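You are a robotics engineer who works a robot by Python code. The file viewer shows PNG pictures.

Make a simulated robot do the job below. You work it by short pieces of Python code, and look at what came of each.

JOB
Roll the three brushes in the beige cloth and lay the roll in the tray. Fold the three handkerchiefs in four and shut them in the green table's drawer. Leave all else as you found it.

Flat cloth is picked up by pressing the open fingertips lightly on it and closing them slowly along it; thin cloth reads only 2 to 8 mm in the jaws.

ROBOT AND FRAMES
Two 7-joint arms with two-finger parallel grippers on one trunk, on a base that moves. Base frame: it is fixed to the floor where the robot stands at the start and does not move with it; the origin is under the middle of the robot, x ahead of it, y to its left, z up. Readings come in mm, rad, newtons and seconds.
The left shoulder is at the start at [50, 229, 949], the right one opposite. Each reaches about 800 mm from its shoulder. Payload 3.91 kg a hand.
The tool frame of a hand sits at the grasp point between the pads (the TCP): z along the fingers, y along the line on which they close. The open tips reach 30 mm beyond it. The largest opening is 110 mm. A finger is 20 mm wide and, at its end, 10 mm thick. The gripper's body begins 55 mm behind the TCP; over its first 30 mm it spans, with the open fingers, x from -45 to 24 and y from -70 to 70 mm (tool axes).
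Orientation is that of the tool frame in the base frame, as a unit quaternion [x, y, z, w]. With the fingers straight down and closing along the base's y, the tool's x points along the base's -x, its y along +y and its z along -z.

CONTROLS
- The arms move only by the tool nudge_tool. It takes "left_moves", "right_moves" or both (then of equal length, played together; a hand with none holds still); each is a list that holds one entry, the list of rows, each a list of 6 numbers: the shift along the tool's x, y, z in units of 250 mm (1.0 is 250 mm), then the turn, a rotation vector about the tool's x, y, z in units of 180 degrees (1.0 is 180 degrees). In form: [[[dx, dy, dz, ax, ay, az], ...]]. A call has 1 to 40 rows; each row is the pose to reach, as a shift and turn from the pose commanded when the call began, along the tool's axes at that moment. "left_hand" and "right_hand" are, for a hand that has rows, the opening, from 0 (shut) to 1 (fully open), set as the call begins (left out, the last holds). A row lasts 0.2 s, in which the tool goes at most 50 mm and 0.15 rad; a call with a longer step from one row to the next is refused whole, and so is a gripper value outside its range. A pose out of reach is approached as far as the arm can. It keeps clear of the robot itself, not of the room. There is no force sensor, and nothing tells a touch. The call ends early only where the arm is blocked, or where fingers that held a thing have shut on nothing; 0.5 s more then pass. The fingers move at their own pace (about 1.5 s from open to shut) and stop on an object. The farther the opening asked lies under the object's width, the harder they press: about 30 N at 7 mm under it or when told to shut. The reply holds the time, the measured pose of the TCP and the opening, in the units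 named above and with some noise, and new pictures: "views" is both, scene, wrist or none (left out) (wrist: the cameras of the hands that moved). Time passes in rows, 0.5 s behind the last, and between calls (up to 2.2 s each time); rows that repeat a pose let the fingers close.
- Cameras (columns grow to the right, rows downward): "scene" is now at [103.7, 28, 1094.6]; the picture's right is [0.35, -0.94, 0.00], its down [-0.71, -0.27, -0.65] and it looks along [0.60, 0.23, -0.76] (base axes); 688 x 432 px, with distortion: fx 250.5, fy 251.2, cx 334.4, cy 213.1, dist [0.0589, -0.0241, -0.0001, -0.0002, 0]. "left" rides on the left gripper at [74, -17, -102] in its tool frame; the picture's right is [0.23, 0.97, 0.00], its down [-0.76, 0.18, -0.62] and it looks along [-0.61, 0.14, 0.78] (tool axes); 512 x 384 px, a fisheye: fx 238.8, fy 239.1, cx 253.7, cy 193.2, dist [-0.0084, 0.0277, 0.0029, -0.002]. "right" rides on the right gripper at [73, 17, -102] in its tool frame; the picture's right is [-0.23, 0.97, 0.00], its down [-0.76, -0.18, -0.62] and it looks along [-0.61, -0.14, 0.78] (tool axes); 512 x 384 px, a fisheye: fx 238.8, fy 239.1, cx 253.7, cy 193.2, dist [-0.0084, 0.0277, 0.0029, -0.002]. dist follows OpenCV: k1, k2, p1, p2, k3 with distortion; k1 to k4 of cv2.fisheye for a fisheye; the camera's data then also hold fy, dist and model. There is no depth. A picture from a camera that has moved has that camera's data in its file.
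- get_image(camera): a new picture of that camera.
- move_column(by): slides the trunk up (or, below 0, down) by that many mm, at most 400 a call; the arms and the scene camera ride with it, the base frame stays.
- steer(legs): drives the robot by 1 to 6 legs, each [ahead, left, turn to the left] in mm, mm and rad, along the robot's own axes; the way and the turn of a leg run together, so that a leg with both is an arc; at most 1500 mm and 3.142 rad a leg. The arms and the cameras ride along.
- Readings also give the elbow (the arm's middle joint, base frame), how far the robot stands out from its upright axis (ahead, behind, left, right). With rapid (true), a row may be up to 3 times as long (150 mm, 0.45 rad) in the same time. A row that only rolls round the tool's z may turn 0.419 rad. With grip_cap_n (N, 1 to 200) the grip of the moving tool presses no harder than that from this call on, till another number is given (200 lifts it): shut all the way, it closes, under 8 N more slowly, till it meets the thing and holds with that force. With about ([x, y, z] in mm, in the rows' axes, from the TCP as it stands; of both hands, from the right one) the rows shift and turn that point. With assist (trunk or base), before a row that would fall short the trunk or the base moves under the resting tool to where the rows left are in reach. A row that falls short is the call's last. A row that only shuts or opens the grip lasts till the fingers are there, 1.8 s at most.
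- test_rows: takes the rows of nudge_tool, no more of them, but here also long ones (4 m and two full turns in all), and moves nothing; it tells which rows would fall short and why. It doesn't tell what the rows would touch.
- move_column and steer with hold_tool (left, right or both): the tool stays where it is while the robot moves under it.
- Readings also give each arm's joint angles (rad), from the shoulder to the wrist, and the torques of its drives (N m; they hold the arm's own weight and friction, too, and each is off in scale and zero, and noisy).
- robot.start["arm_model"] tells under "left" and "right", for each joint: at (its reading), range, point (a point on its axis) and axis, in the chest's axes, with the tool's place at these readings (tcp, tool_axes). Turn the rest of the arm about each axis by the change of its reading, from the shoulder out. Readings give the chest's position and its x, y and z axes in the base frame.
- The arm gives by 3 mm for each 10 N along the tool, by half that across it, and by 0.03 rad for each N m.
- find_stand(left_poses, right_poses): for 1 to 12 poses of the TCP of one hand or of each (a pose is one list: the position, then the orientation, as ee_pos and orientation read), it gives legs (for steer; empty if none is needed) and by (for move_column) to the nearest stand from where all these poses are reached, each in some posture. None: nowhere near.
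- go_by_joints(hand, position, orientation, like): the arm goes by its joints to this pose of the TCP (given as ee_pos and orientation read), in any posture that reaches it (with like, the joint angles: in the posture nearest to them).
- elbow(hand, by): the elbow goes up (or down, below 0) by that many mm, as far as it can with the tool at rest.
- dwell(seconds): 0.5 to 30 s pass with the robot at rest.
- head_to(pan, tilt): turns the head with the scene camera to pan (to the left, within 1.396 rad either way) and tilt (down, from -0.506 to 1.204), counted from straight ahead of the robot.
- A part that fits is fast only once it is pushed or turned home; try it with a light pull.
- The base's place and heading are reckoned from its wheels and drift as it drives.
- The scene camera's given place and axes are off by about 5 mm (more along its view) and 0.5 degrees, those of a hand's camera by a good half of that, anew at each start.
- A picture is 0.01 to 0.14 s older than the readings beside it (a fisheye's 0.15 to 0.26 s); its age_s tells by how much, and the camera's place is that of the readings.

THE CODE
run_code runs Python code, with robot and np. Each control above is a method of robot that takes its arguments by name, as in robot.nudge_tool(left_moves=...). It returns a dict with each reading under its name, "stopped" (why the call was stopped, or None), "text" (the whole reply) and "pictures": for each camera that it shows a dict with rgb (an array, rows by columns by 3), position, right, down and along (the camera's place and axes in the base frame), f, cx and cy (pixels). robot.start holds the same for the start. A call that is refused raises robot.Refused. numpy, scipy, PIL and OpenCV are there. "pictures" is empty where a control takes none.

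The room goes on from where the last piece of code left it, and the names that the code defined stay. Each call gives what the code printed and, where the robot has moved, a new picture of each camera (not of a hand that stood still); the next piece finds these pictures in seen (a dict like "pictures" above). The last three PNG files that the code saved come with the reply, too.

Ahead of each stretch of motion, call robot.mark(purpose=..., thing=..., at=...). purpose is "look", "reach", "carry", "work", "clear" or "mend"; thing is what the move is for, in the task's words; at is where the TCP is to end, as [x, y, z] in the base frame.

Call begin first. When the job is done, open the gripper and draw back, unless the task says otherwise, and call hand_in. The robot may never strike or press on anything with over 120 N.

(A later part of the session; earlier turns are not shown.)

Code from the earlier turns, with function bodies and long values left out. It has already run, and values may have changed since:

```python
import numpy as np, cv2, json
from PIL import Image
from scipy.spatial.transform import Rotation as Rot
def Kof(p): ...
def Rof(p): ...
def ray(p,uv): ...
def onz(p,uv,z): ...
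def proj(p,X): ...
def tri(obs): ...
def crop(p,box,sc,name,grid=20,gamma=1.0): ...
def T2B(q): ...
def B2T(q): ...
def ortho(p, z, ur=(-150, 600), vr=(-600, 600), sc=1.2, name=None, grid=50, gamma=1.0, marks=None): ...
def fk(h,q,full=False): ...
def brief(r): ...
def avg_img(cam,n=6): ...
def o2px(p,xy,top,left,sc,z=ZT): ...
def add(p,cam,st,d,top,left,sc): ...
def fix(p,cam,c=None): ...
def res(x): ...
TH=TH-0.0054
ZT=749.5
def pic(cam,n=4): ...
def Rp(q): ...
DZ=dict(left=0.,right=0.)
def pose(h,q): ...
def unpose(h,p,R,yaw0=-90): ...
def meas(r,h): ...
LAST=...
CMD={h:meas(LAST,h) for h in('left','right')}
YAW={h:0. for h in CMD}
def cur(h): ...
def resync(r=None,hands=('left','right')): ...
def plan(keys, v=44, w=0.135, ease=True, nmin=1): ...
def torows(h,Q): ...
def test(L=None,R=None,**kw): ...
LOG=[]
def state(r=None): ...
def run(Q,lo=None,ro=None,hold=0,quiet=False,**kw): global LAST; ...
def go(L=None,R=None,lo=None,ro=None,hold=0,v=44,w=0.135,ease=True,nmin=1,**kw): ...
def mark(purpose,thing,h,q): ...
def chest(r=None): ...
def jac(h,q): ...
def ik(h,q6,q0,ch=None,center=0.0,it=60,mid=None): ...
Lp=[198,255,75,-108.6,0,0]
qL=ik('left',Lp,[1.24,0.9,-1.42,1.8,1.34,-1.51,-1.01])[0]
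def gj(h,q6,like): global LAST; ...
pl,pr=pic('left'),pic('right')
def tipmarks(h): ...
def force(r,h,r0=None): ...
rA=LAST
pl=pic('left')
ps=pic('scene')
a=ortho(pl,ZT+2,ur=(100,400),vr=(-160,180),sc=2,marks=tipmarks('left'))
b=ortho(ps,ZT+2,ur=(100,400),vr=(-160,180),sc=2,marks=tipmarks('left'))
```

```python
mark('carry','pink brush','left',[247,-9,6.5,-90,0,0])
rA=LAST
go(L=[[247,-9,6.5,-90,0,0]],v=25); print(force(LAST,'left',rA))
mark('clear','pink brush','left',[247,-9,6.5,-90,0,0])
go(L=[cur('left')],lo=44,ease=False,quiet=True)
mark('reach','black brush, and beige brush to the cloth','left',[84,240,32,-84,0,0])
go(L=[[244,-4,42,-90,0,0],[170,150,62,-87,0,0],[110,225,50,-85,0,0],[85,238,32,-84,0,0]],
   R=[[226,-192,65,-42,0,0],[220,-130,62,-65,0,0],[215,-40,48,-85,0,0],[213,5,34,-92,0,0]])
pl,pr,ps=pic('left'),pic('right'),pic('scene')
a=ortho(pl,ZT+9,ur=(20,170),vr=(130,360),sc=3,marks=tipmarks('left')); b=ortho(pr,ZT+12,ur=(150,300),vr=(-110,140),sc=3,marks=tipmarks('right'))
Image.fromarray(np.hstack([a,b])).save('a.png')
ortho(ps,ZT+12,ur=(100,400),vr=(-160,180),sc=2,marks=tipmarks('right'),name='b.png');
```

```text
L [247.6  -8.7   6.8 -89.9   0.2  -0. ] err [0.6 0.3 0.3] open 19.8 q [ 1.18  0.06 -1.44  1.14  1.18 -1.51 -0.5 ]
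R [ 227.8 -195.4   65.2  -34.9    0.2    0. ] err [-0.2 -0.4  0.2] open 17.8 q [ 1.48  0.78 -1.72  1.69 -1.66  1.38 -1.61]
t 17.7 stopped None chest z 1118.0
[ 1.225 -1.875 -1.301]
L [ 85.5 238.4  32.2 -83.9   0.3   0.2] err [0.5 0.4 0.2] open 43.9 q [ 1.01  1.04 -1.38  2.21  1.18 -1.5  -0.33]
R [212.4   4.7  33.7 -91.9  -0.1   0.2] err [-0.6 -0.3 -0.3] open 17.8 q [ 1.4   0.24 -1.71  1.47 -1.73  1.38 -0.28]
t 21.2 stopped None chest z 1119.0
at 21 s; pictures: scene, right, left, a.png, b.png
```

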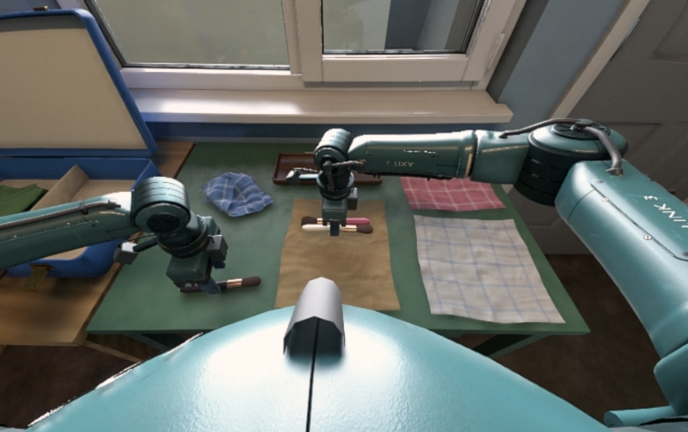

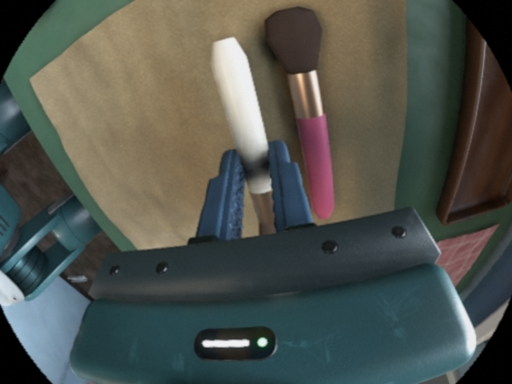

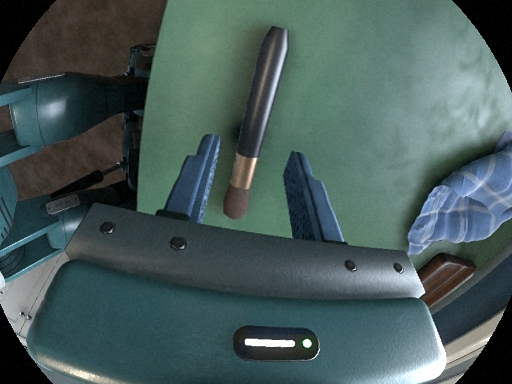

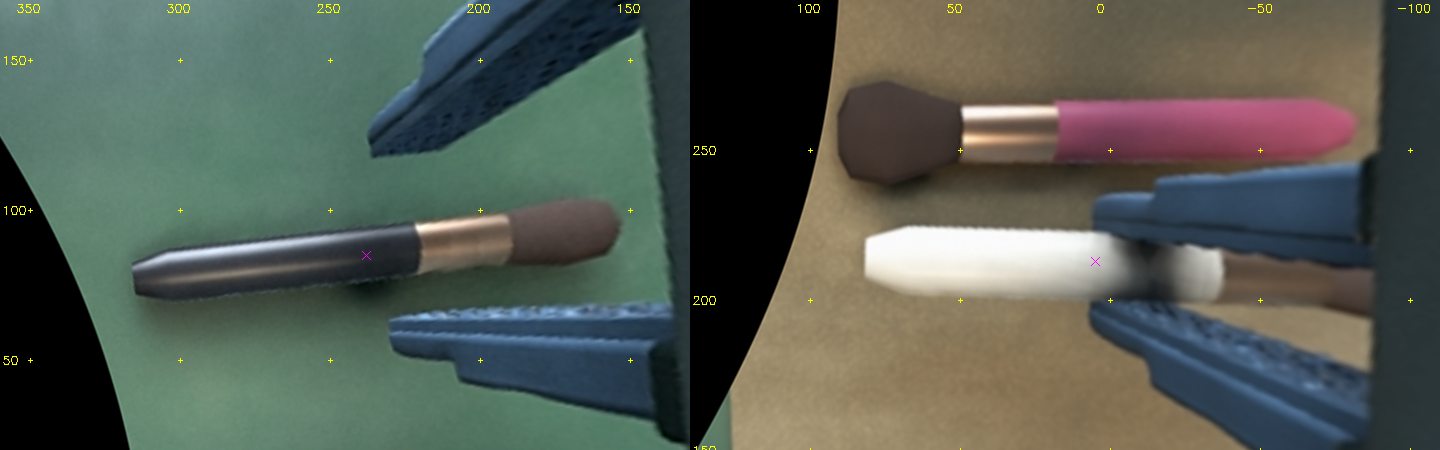

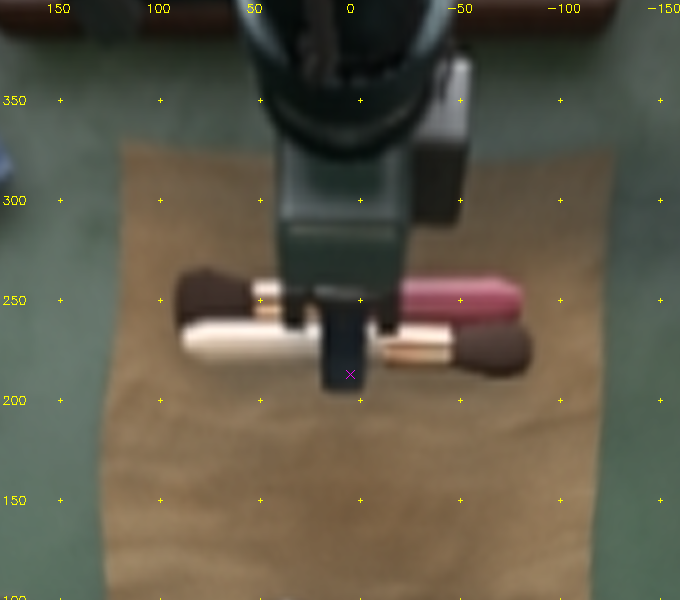

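```python
mark('carry','beige brush onto the cloth','right',[221,6,7,-90.5,0,0])
rA=LAST
go(L=[[86,236,3,-84,0,0]],R=[[221,6,7,-90.5,0,0]],v=25); print(force(LAST,'left',rA),force(LAST,'right',rA))
go(L=[cur('left')],R=[cur('right')],lo=0,ro=25,ease=False)
mark('carry','black brush onto the cloth','left',[232,-6,40,-90,0,0])
go(L=[[88,234,30,-84,0,0],[130,190,55,-86,0,0],[200,70,62,-89,0,0],[231,-6,42,-90,0,0]],
   R=[[220,4,42,-91,0,0],[225,-110,70,-100,0,0],[240,-200,80,-115,0,0],[245,-220,80,-120,0,0]])
pl,pr,ps=pic('left'),pic('right'),pic('scene')
a=ortho(pl,ZT+12,ur=(150,300),vr=(-110,140),sc=3,marks=tipmarks('left')); b=ortho(ps,ZT+12,ur=(150,300),vr=(-110,140),sc=3,marks=tipmarks('left'))
Image.fromarray(np.hstack([a,b])).save('a.png')
```

```text
L [ 86.4 235.9   2.4 -83.9   0.3   0.2] err [ 0.4 -0.1 -0.6] open 43.9 q [ 0.96  1.02 -1.41  2.15  1.11 -1.44 -0.33]
R [220.1   5.7   7.2 -90.6   0.1   0.3] err [-0.9 -0.3  0.2] open 17.8 q [ 1.35  0.22 -1.73  1.39 -1.75  1.34 -0.34]
t 22.3 stopped None chest z 1119.0
[ 1.117 -0.525  0.043] [ 0.407 -0.917 -0.171]
L [ 86.2 235.9   2.8 -84.   -0.1  -0.1] err [ 0.2 -0.1 -0.2] open 16.8 q [ 0.96  1.02 -1.41  2.16  1.1  -1.45 -0.32]
R [220.1   5.7   7.1 -90.6   0.1   0.3] err [-0.9 -0.3  0.1] open 24.8 q [ 1.35  0.22 -1.73  1.39 -1.75  1.34 -0.34]
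t 23.7 stopped None chest z 1119.0
L [231.7  -6.1  41.8 -90.1  -0.1   0.2] err [ 0.7 -0.1 -0.2] open 16.8 q [ 1.22  0.11 -1.41  1.3   1.2  -1.58 -0.42]
R [ 244.4 -220.9   80.3 -120.2    0.    -0.1] err [-0.6 -0.9  0.3] open 24.8 q [ 1.48  0.82 -1.66  1.63 -1.64  1.42 -0.22]
t 26.4 stopped None chest z 1118.0
at 26 s; pictures: scene, right, left, a.png
```

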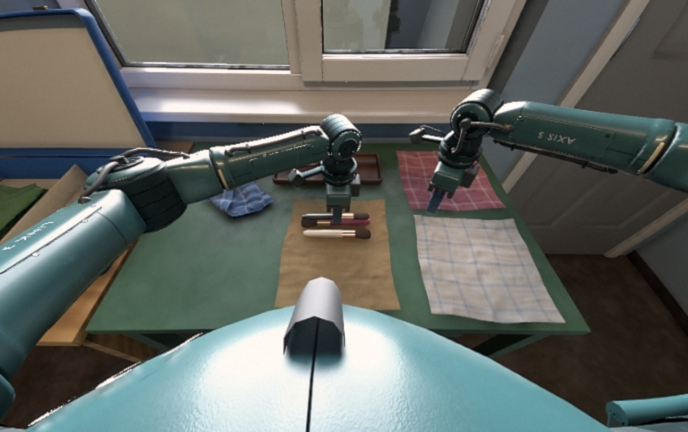

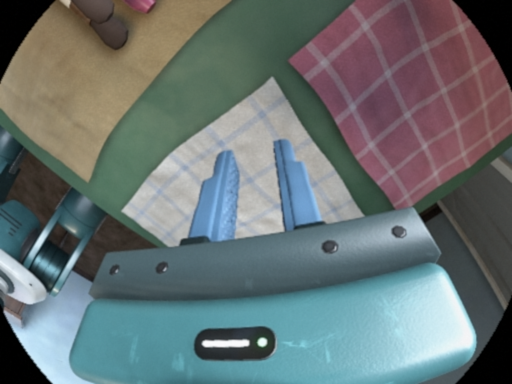

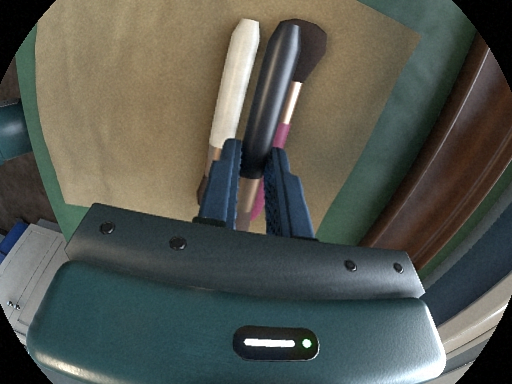

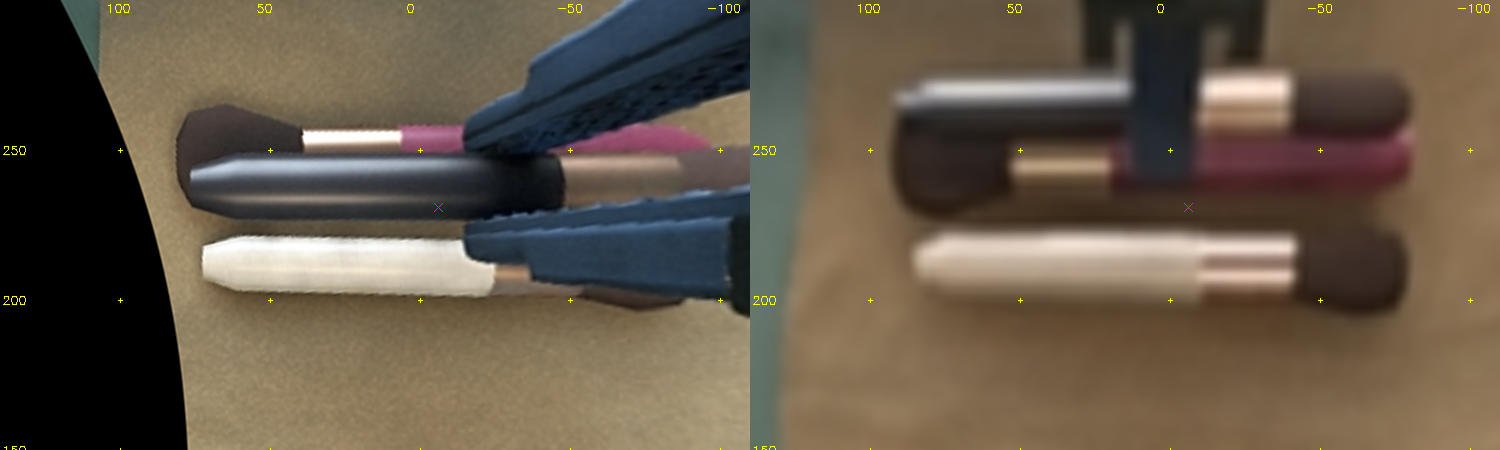

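```python
mark('carry','black brush onto the other two brushes','left',[235,-7,27,-90,0,0])
go(L=[[192,-7,36,-90,0,0],[178,-7,12,-90,0,0],[184,-7,8.5,-90,0,0],[195,-7,8.5,-90,0,0],[192,-7,30,-90,0,0],[215,-7,38,-90,0,0],[235,-7,32,-90,0,0]],v=16)
pl,ps=pic('left'),pic('scene')
a=ortho(pl,ZT+12,ur=(150,300),vr=(-110,140),sc=3,marks=tipmarks('left')); b=ortho(ps,ZT+12,ur=(150,300),vr=(-110,140),sc=3,marks=tipmarks('left'))
Image.fromarray(np.hstack([a,b])).save('a.png')
```

```text
L [235.6  -7.   31.7 -90.   -0.1  -0.2] err [ 0.6 -0.  -0.3] open 16.8 q [ 1.21  0.09 -1.43  1.25  1.2  -1.56 -0.44]
R [ 244.7 -220.6   79.8 -120.2    0.    -0.1] err [-0.3 -0.6 -0.2] open 24.8 q [ 1.48  0.82 -1.66  1.63 -1.64  1.42 -0.22]
t 29.3 stopped None chest z 1118.5
at 29 s; pictures: scene, left, a.png
```

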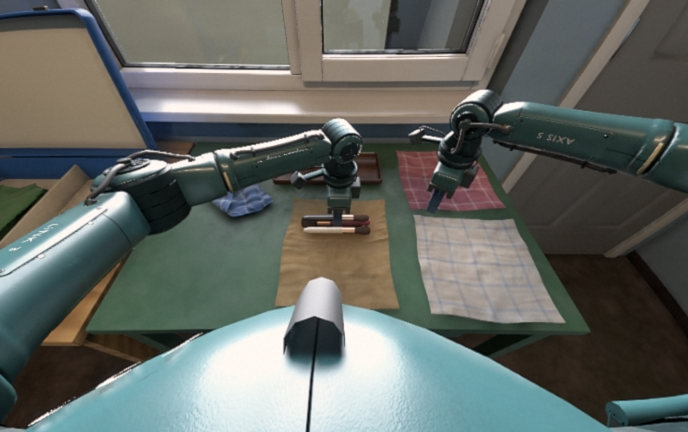

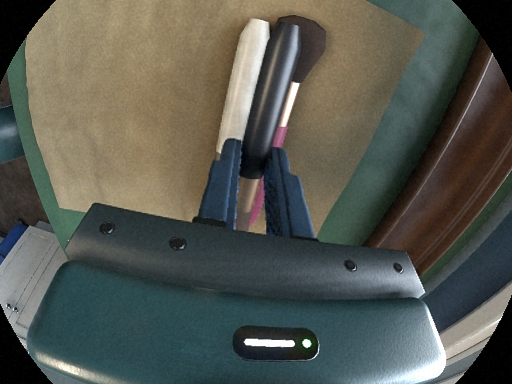

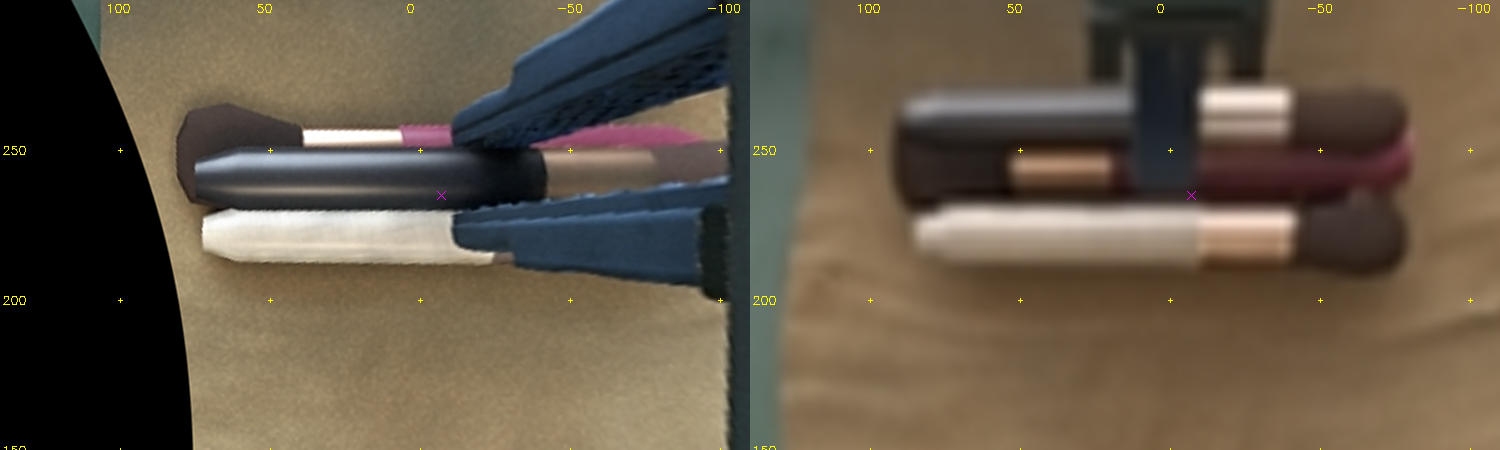

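```python
rA=LAST
go(L=[[234,-7,25.5,-90,0,0]],v=16,quiet=True); print(force(LAST,'left',rA))
mark('clear','black brush','left',[234,-7,25.5,-90,0,0])
go(L=[cur('left')],lo=36,ease=False,quiet=True)
mark('reach','far edge of the beige cloth','left',[316,85,30,-90,0,0])
go(L=[[238,-3,56,-90,0,0],[290,62,56,-90,0,0],[316,85,30,-90,0,0]],R=[[265,-190,75,-110,0,0],[302,-125,56,-96,0,0],[320,-98,30,-90,0,0]],ro=36)
pl,pr,ps=pic('left'),pic('right'),pic('scene')
a=ortho(pl,ZT+2,ur=(180,400),vr=(-60,160),sc=3,marks=tipmarks('left')); b=ortho(pr,ZT+2,ur=(180,400),vr=(-190,30),sc=3,marks=tipmarks('right'))
Image.fromarray(np.hstack([a,b])).save('a.png')
crop(ps,(240,160,440,320),5,'b.png')
```

```text
[ 0.947 -1.009 -1.139]
L [316.3  85.2  29.7 -90.1  -0.1  -0.1] err [ 0.3  0.2 -0.3] open 35.6 q [ 1.25  0.19 -1.39  1.    1.25 -1.5  -0.78]
R [319.  -98.5  29.4 -90.1   0.3   0.1] err [-1.  -0.5 -0.6] open 35.6 q [ 1.39  0.32 -1.67  1.07 -1.65  1.36 -0.79]
t 32.6 stopped None chest z 1118.6
at 33 s; pictures: scene, right, left, a.png, b.png
```

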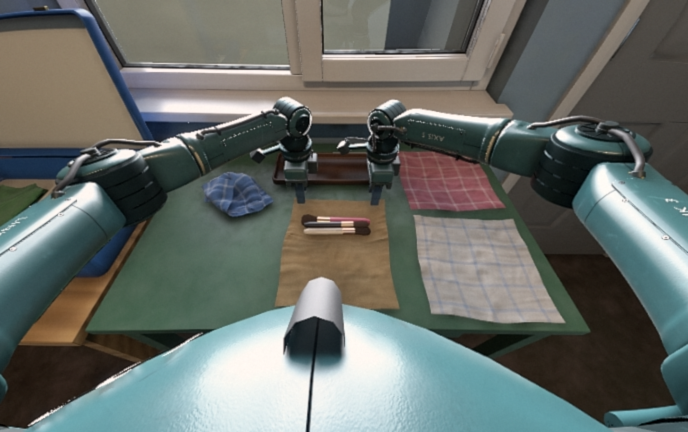

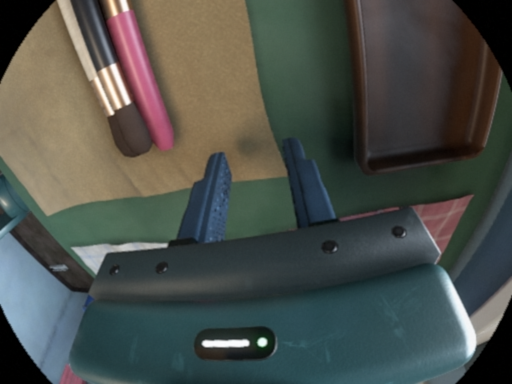

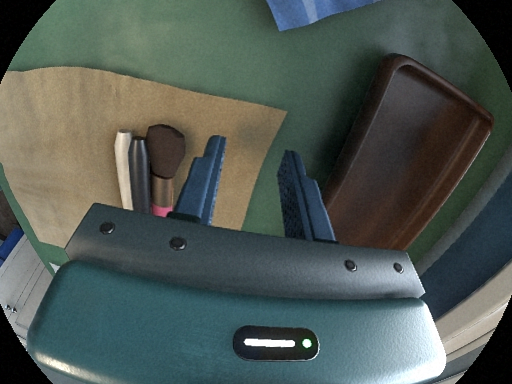

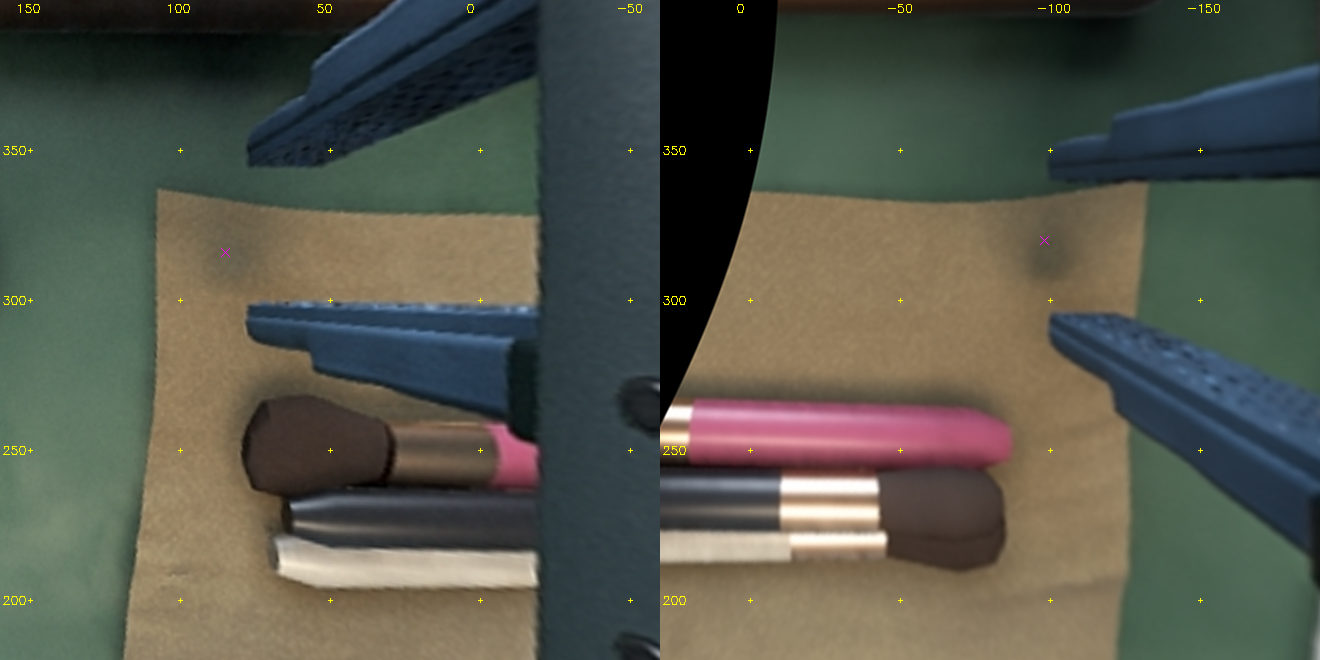

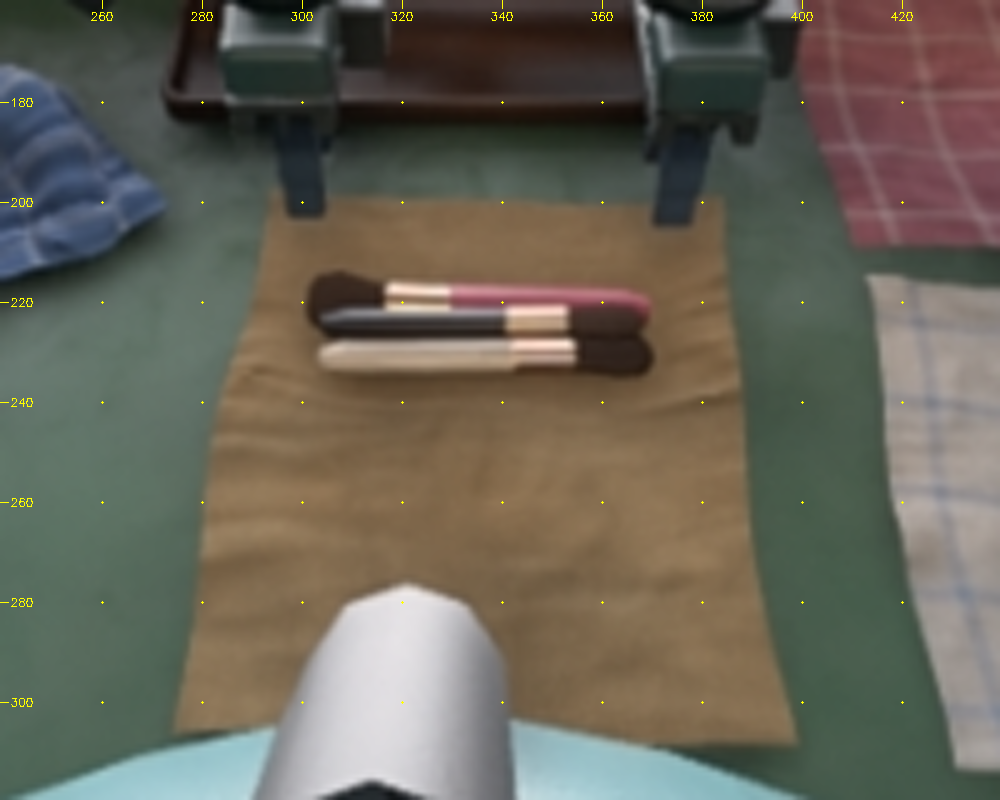

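```python
rA=LAST
mark('reach','far edge of the beige cloth','left',[320,85,1,-90,3,0])
go(L=[[320,85,1,-90,3,0]],R=[[321.5,-100,-1,-90,3,0]],v=15)
print(force(LAST,'left',rA),force(LAST,'right',rA))
```

```text
L [319.7  84.9   1.7 -90.2   2.6  -0. ] err [-0.3 -0.1  0.7] open 35.6 q [ 1.23  0.11 -1.39  0.82  1.25 -1.48 -0.88]
R [321.  -99.3   3.2 -90.    2.8  -0. ] err [-0.5  0.7  4.2] open 35.3 q [ 1.34  0.26 -1.67  0.94 -1.63  1.36 -0.87]
t 33.8 stopped None chest z 1118.9
[-0.263  0.471 -0.156] [-3.244  0.02   8.872]
at 34 s; pictures: scene, right, left
```

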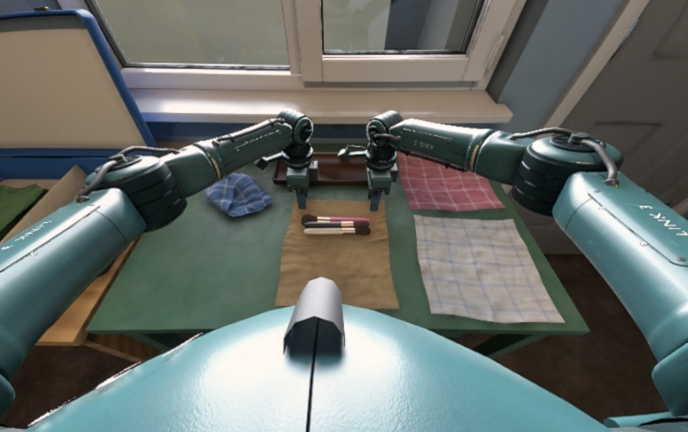

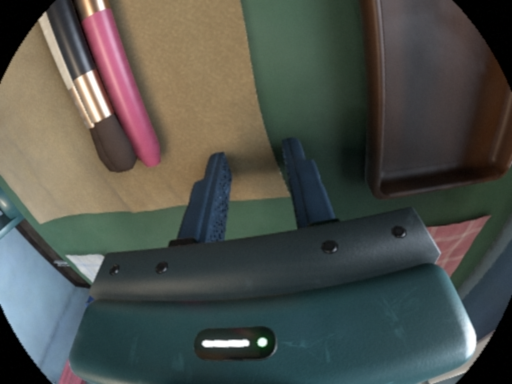

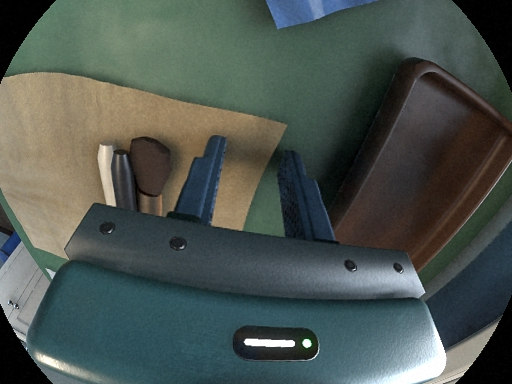

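```python
go(L=[[320,85,-5,-90,3,0]],R=[[321.5,-100,0.5,-90,3,0]],v=15,ease=False)
print(force(LAST,'left',rA),force(LAST,'right',rA))
pl,pr=pic('left'),pic('right')
crop(pl,(180,90,340,230),5,'a.png'); crop(pr,(180,90,340,230),5,'b.png')
```

```text
L [320.5  85.1  -0.2 -90.1   2.6   0.1] err [0.5 0.1 4.8] open 35.0 q [ 1.22  0.11 -1.39  0.81  1.25 -1.47 -0.89]
R [320.8 -99.4   3.2 -90.    2.8  -0. ] err [-0.7  0.6  2.7] open 35.6 q [ 1.34  0.26 -1.67  0.94 -1.63  1.36 -0.87]
t 34.5 stopped None chest z 1118.6
[-3.2    2.803  9.025] [-2.189  0.009  6.69 ]
at 34 s; pictures: scene, a.png, b.png
```

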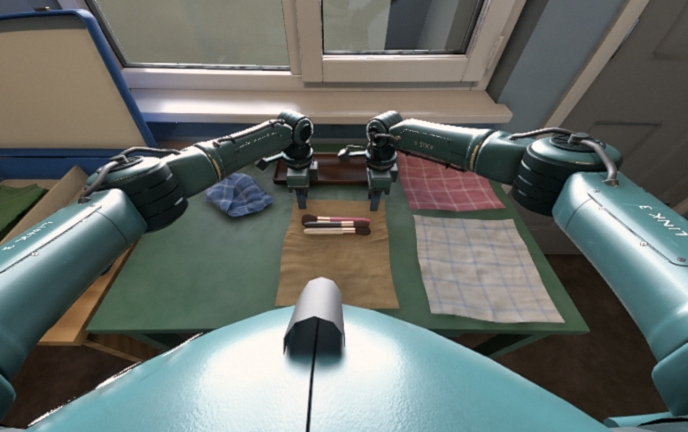

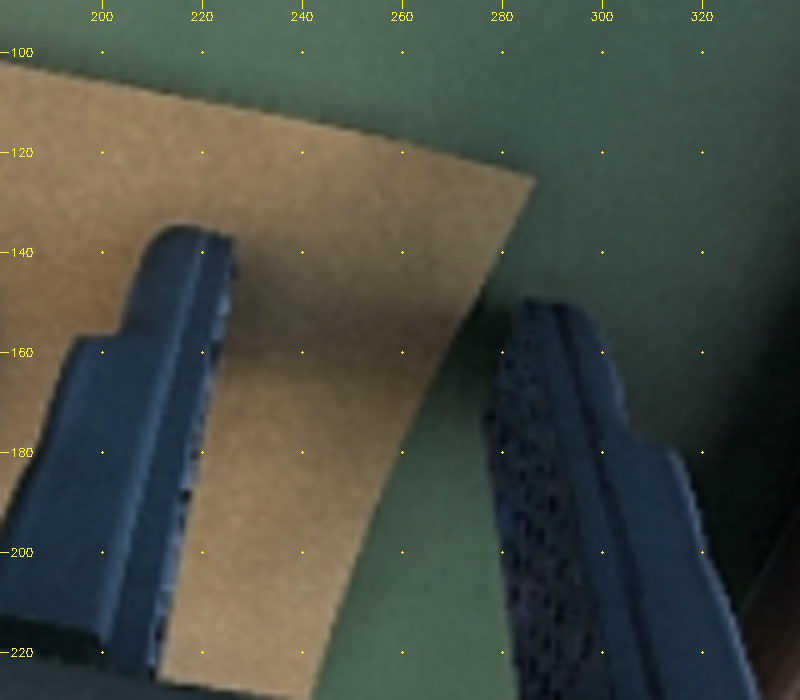

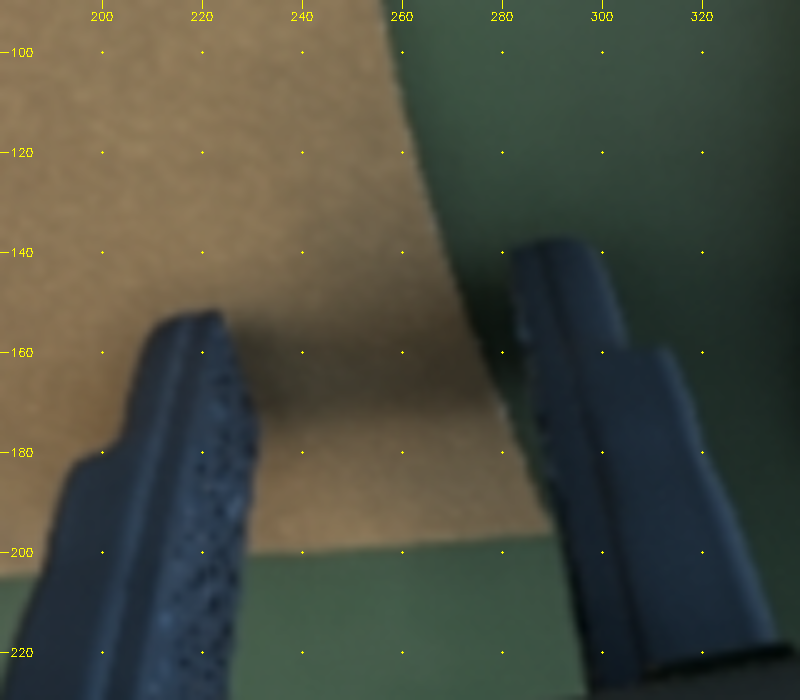

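```python
DZ.update(left=-1.7,right=1.7)
mark('work','far edge of the beige cloth','left',[310,85,-1.5,-90,2,0])
go(L=[[310,85,-1.5,-90,2,0]],R=[[311,-100,-1.2,-90,2,0]],lo=0,ro=0,nmin=3,ease=False,hold=3,grip_cap_n=20)
print(force(LAST,'left',rA),force(LAST,'right',rA))
pl,pr=pic('left'),pic('right')
crop(pl,(150,60,370,240),4,'a.png'); crop(pr,(150,60,370,240),4,'b.png')
```

```text
L [310.4  84.4   1.8 -90.1   1.9   0.5] err [ 0.4 -0.6  3.3] open 2.0 q [ 1.21  0.16 -1.39  0.93  1.24 -1.47 -0.82]
R [310.1 -99.5   1.  -89.8   1.9  -0.2] err [-0.9  0.5  2.2] open 2.0 q [ 1.35  0.31 -1.67  1.04 -1.64  1.34 -0.82]
t 36.2 stopped None chest z 1118.6
[-1.249  0.94   5.521] [-0.764  0.199  6.072]
at 36 s; pictures: scene, right, left, a.png, b.png
```

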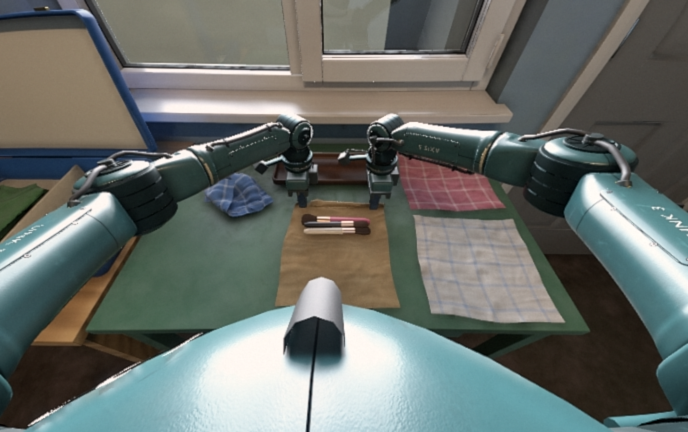

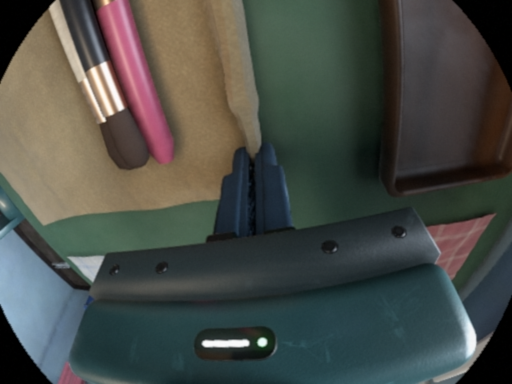

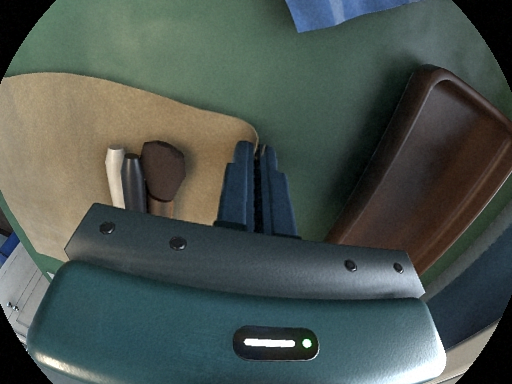

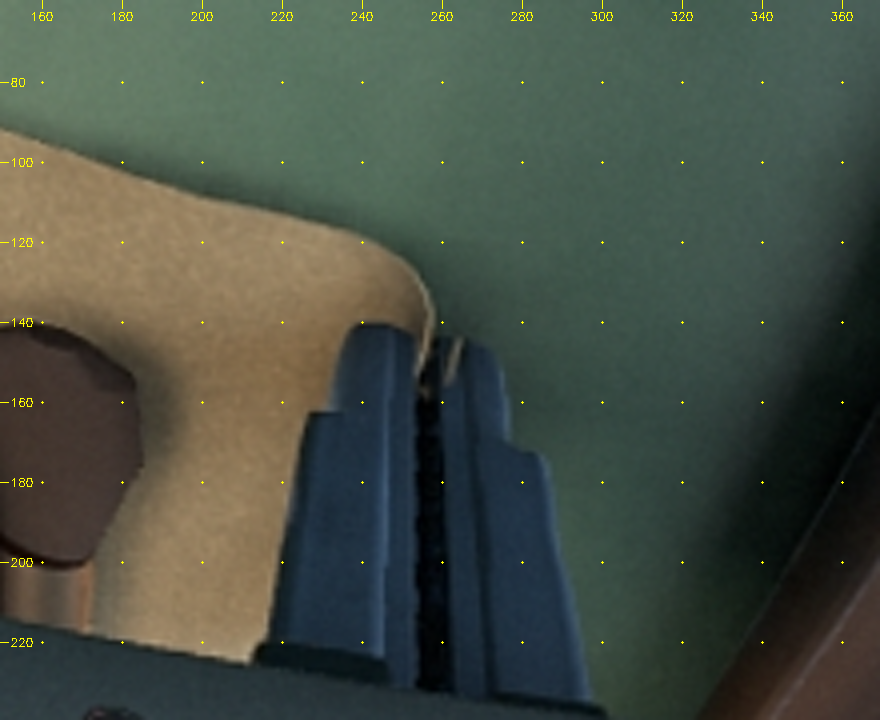

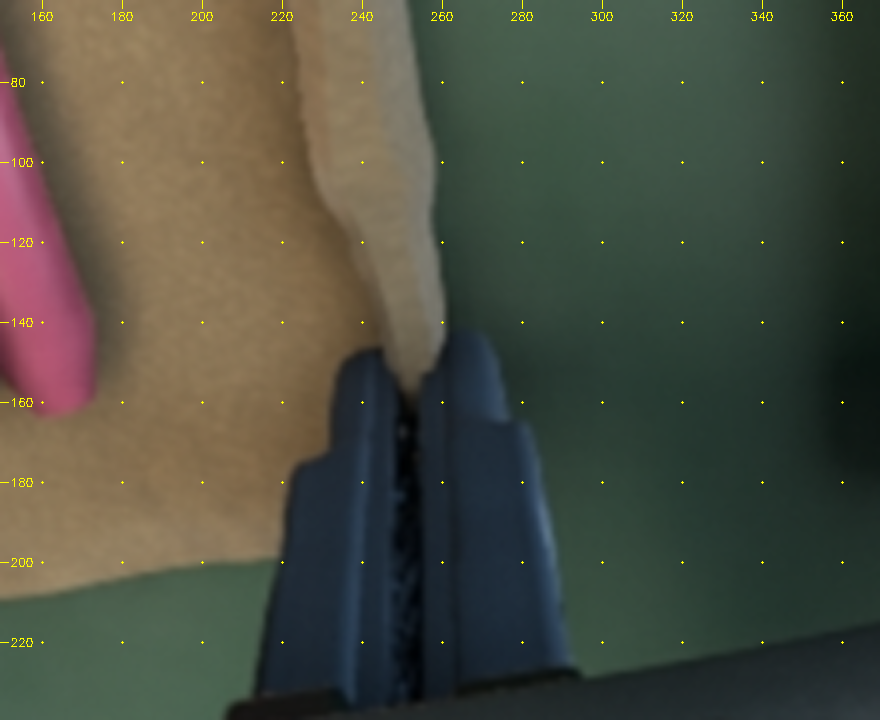

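```python
mark('work','beige cloth over the brushes','left',[210,85,33,-90,-35,0])
pth=[(302,28,-3),(276,52,-12),(246,53,-22),(226,43,-30),(211,33,-35)]
go(L=[[u,85,z,-90,l,0] for u,z,l in pth],R=[[u+3,-100,z,-90,l,0] for u,z,l in pth],v=22)
pl,pr,ps=pic('left'),pic('right'),pic('scene')
crop(ps,(240,160,440,320),5,'b.png')
```

```text
L [211.5  84.8  33.4 -89.9 -35.    0.1] err [ 0.5 -0.2  0.4] open 2.0 q [ 1.11  0.52 -1.62  2.    0.48 -1.47 -0.01]
R [213.2 -99.5  33.7 -90.1 -34.9  -0.1] err [-0.8  0.5  0.7] open 2.0 q [ 1.37  0.65 -1.89  2.08 -2.58  1.3   0.14]
t 38.5 stopped None chest z 1118.0
at 38 s; pictures: scene, right, left, b.png
```

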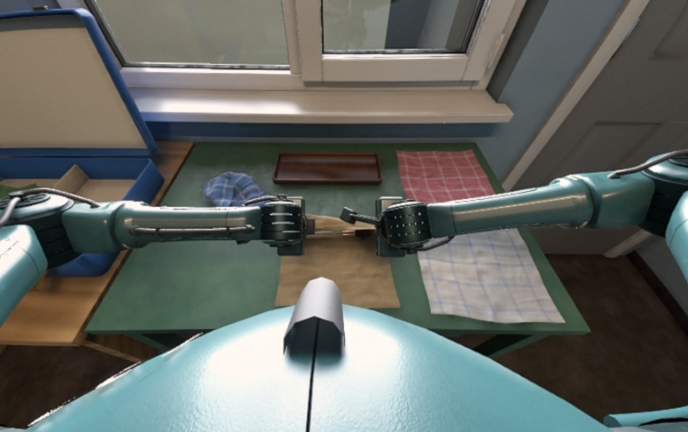

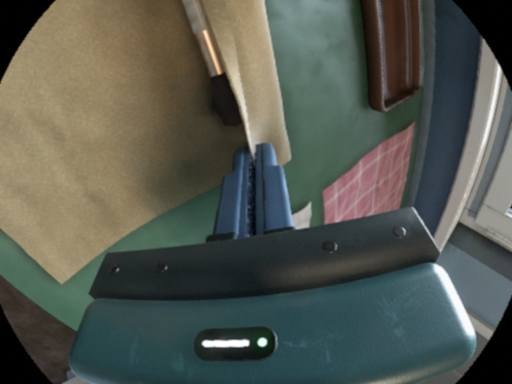

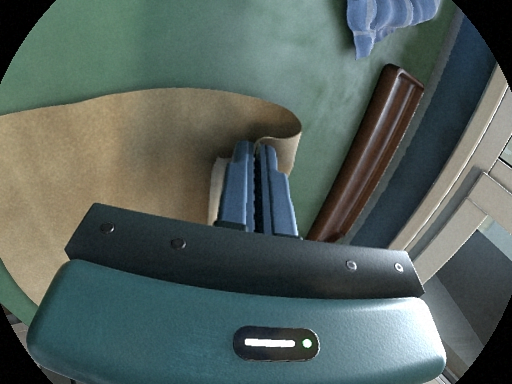

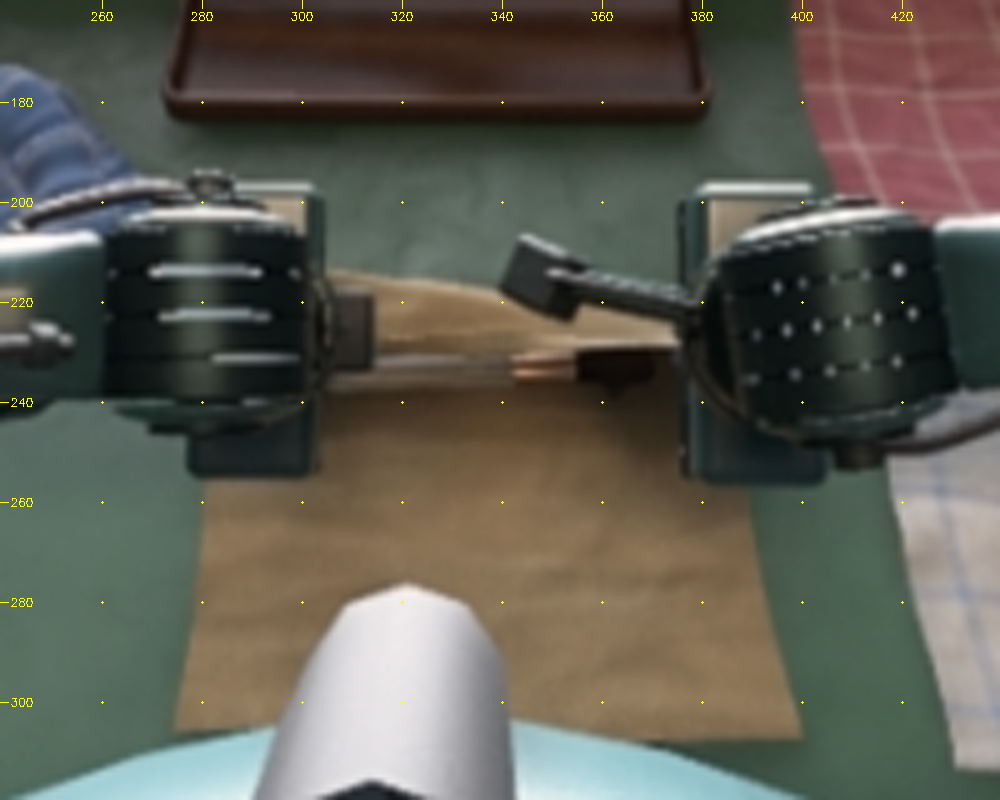

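```python
crop(pl,(150,60,370,240),4,'a.png',gamma=0.8); crop(pr,(150,0,370,220),4,'b.png',gamma=0.8)
```

```text
at 38 s; pictures: a.png, b.png
```

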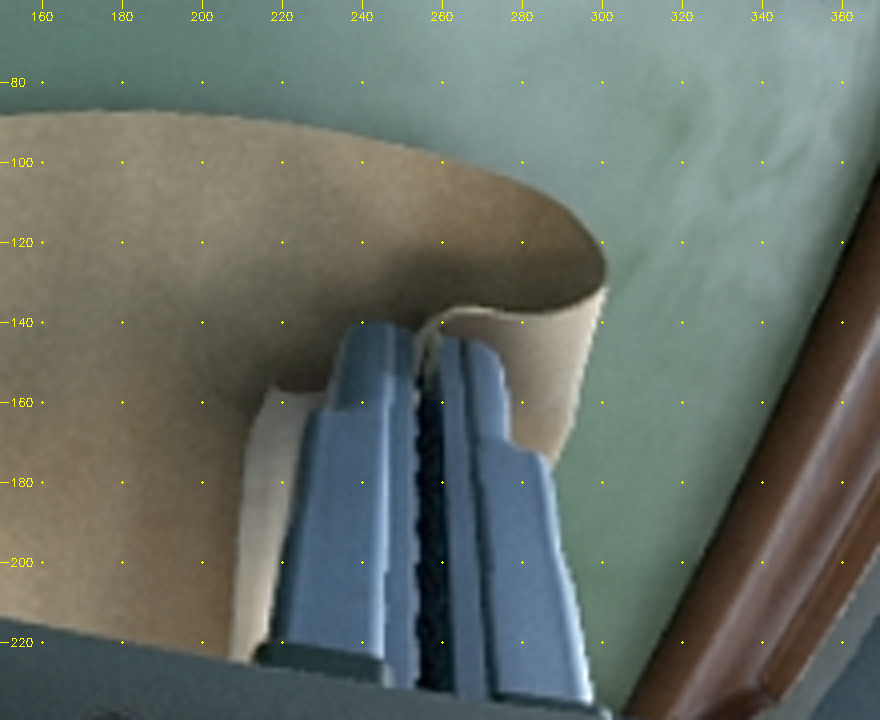

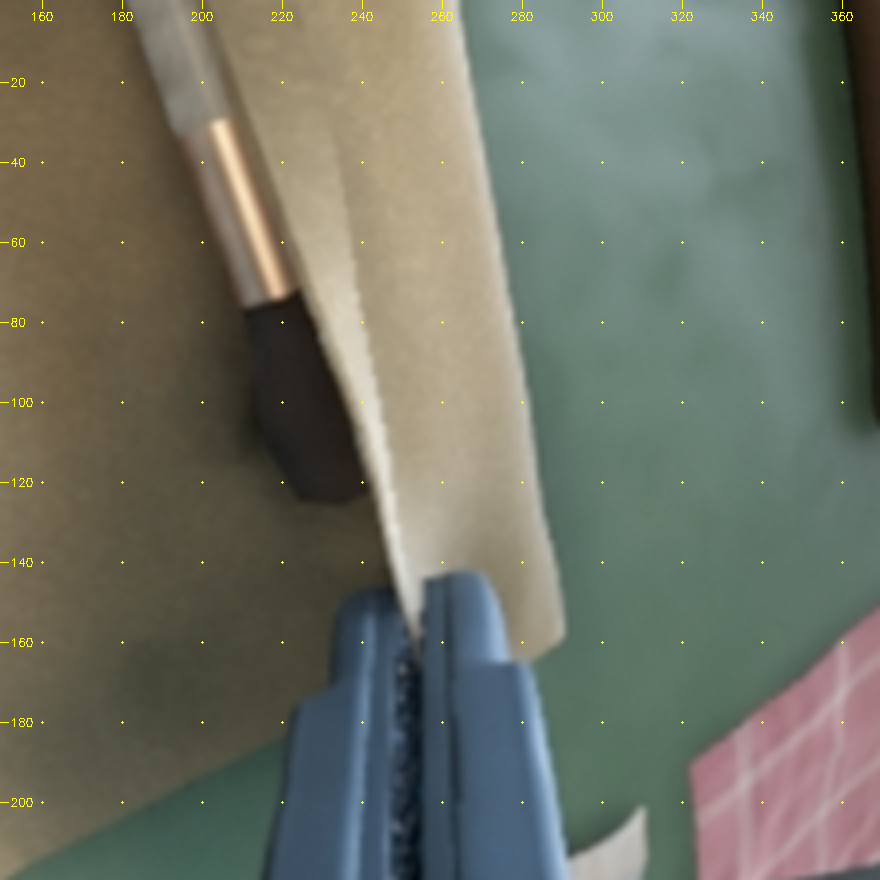

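```python
go(L=[[199,85,24,-90,-35,0]],R=[[204,-100,24,-90,-35,0]],v=15,ease=False,quiet=True)
mark('clear','flap of the beige cloth','left',[185,85,26,-90,-35,0])
go(L=[cur('left')],R=[cur('right')],lo=20,ro=20,ease=False,quiet=True)
mark('reach','near edge of the beige cloth','left',[56,92,28,-90,-3,0])
go(L=[[180,86,29,-90,-33,0],[120,90,48,-90,-16,0],[58,92,28,-90,-3,0]],R=[[185,-100,29,-90,-33,0],[122,-96,48,-90,-16,0],[58,-92,28,-90,-3,0]],lo=36,ro=36,v=36)
pl,pr,ps=pic('left'),pic('right'),pic('scene')
a=ortho(pl,ZT,ur=(-10,290),vr=(-60,160),sc=3,marks=tipmarks('left')); b=ortho(pr,ZT+3,ur=(-10,290),vr=(-190,30),sc=3,marks=tipmarks('right'))
Image.fromarray(np.hstack([a,b])).save('a.png')
crop(ps,(240,160,440,320),5,'b.png')
```

```text
L [ 57.8  91.9  28.1 -90.2  -2.9   0.2] err [-0.2 -0.1  0.1] open 36.0 q [ 1.04  0.56 -1.5   2.19  1.03 -1.65  0.01]
R [ 56.7 -92.1  28.4 -90.   -2.9   0.1] err [-1.3 -0.1  0.4] open 36.0 q [ 1.35  0.66 -1.81  2.26 -2.    1.41  0.1 ]
t 41.9 stopped None chest z 1117.9
at 42 s; pictures: scene, right, left, a.png, b.png
```

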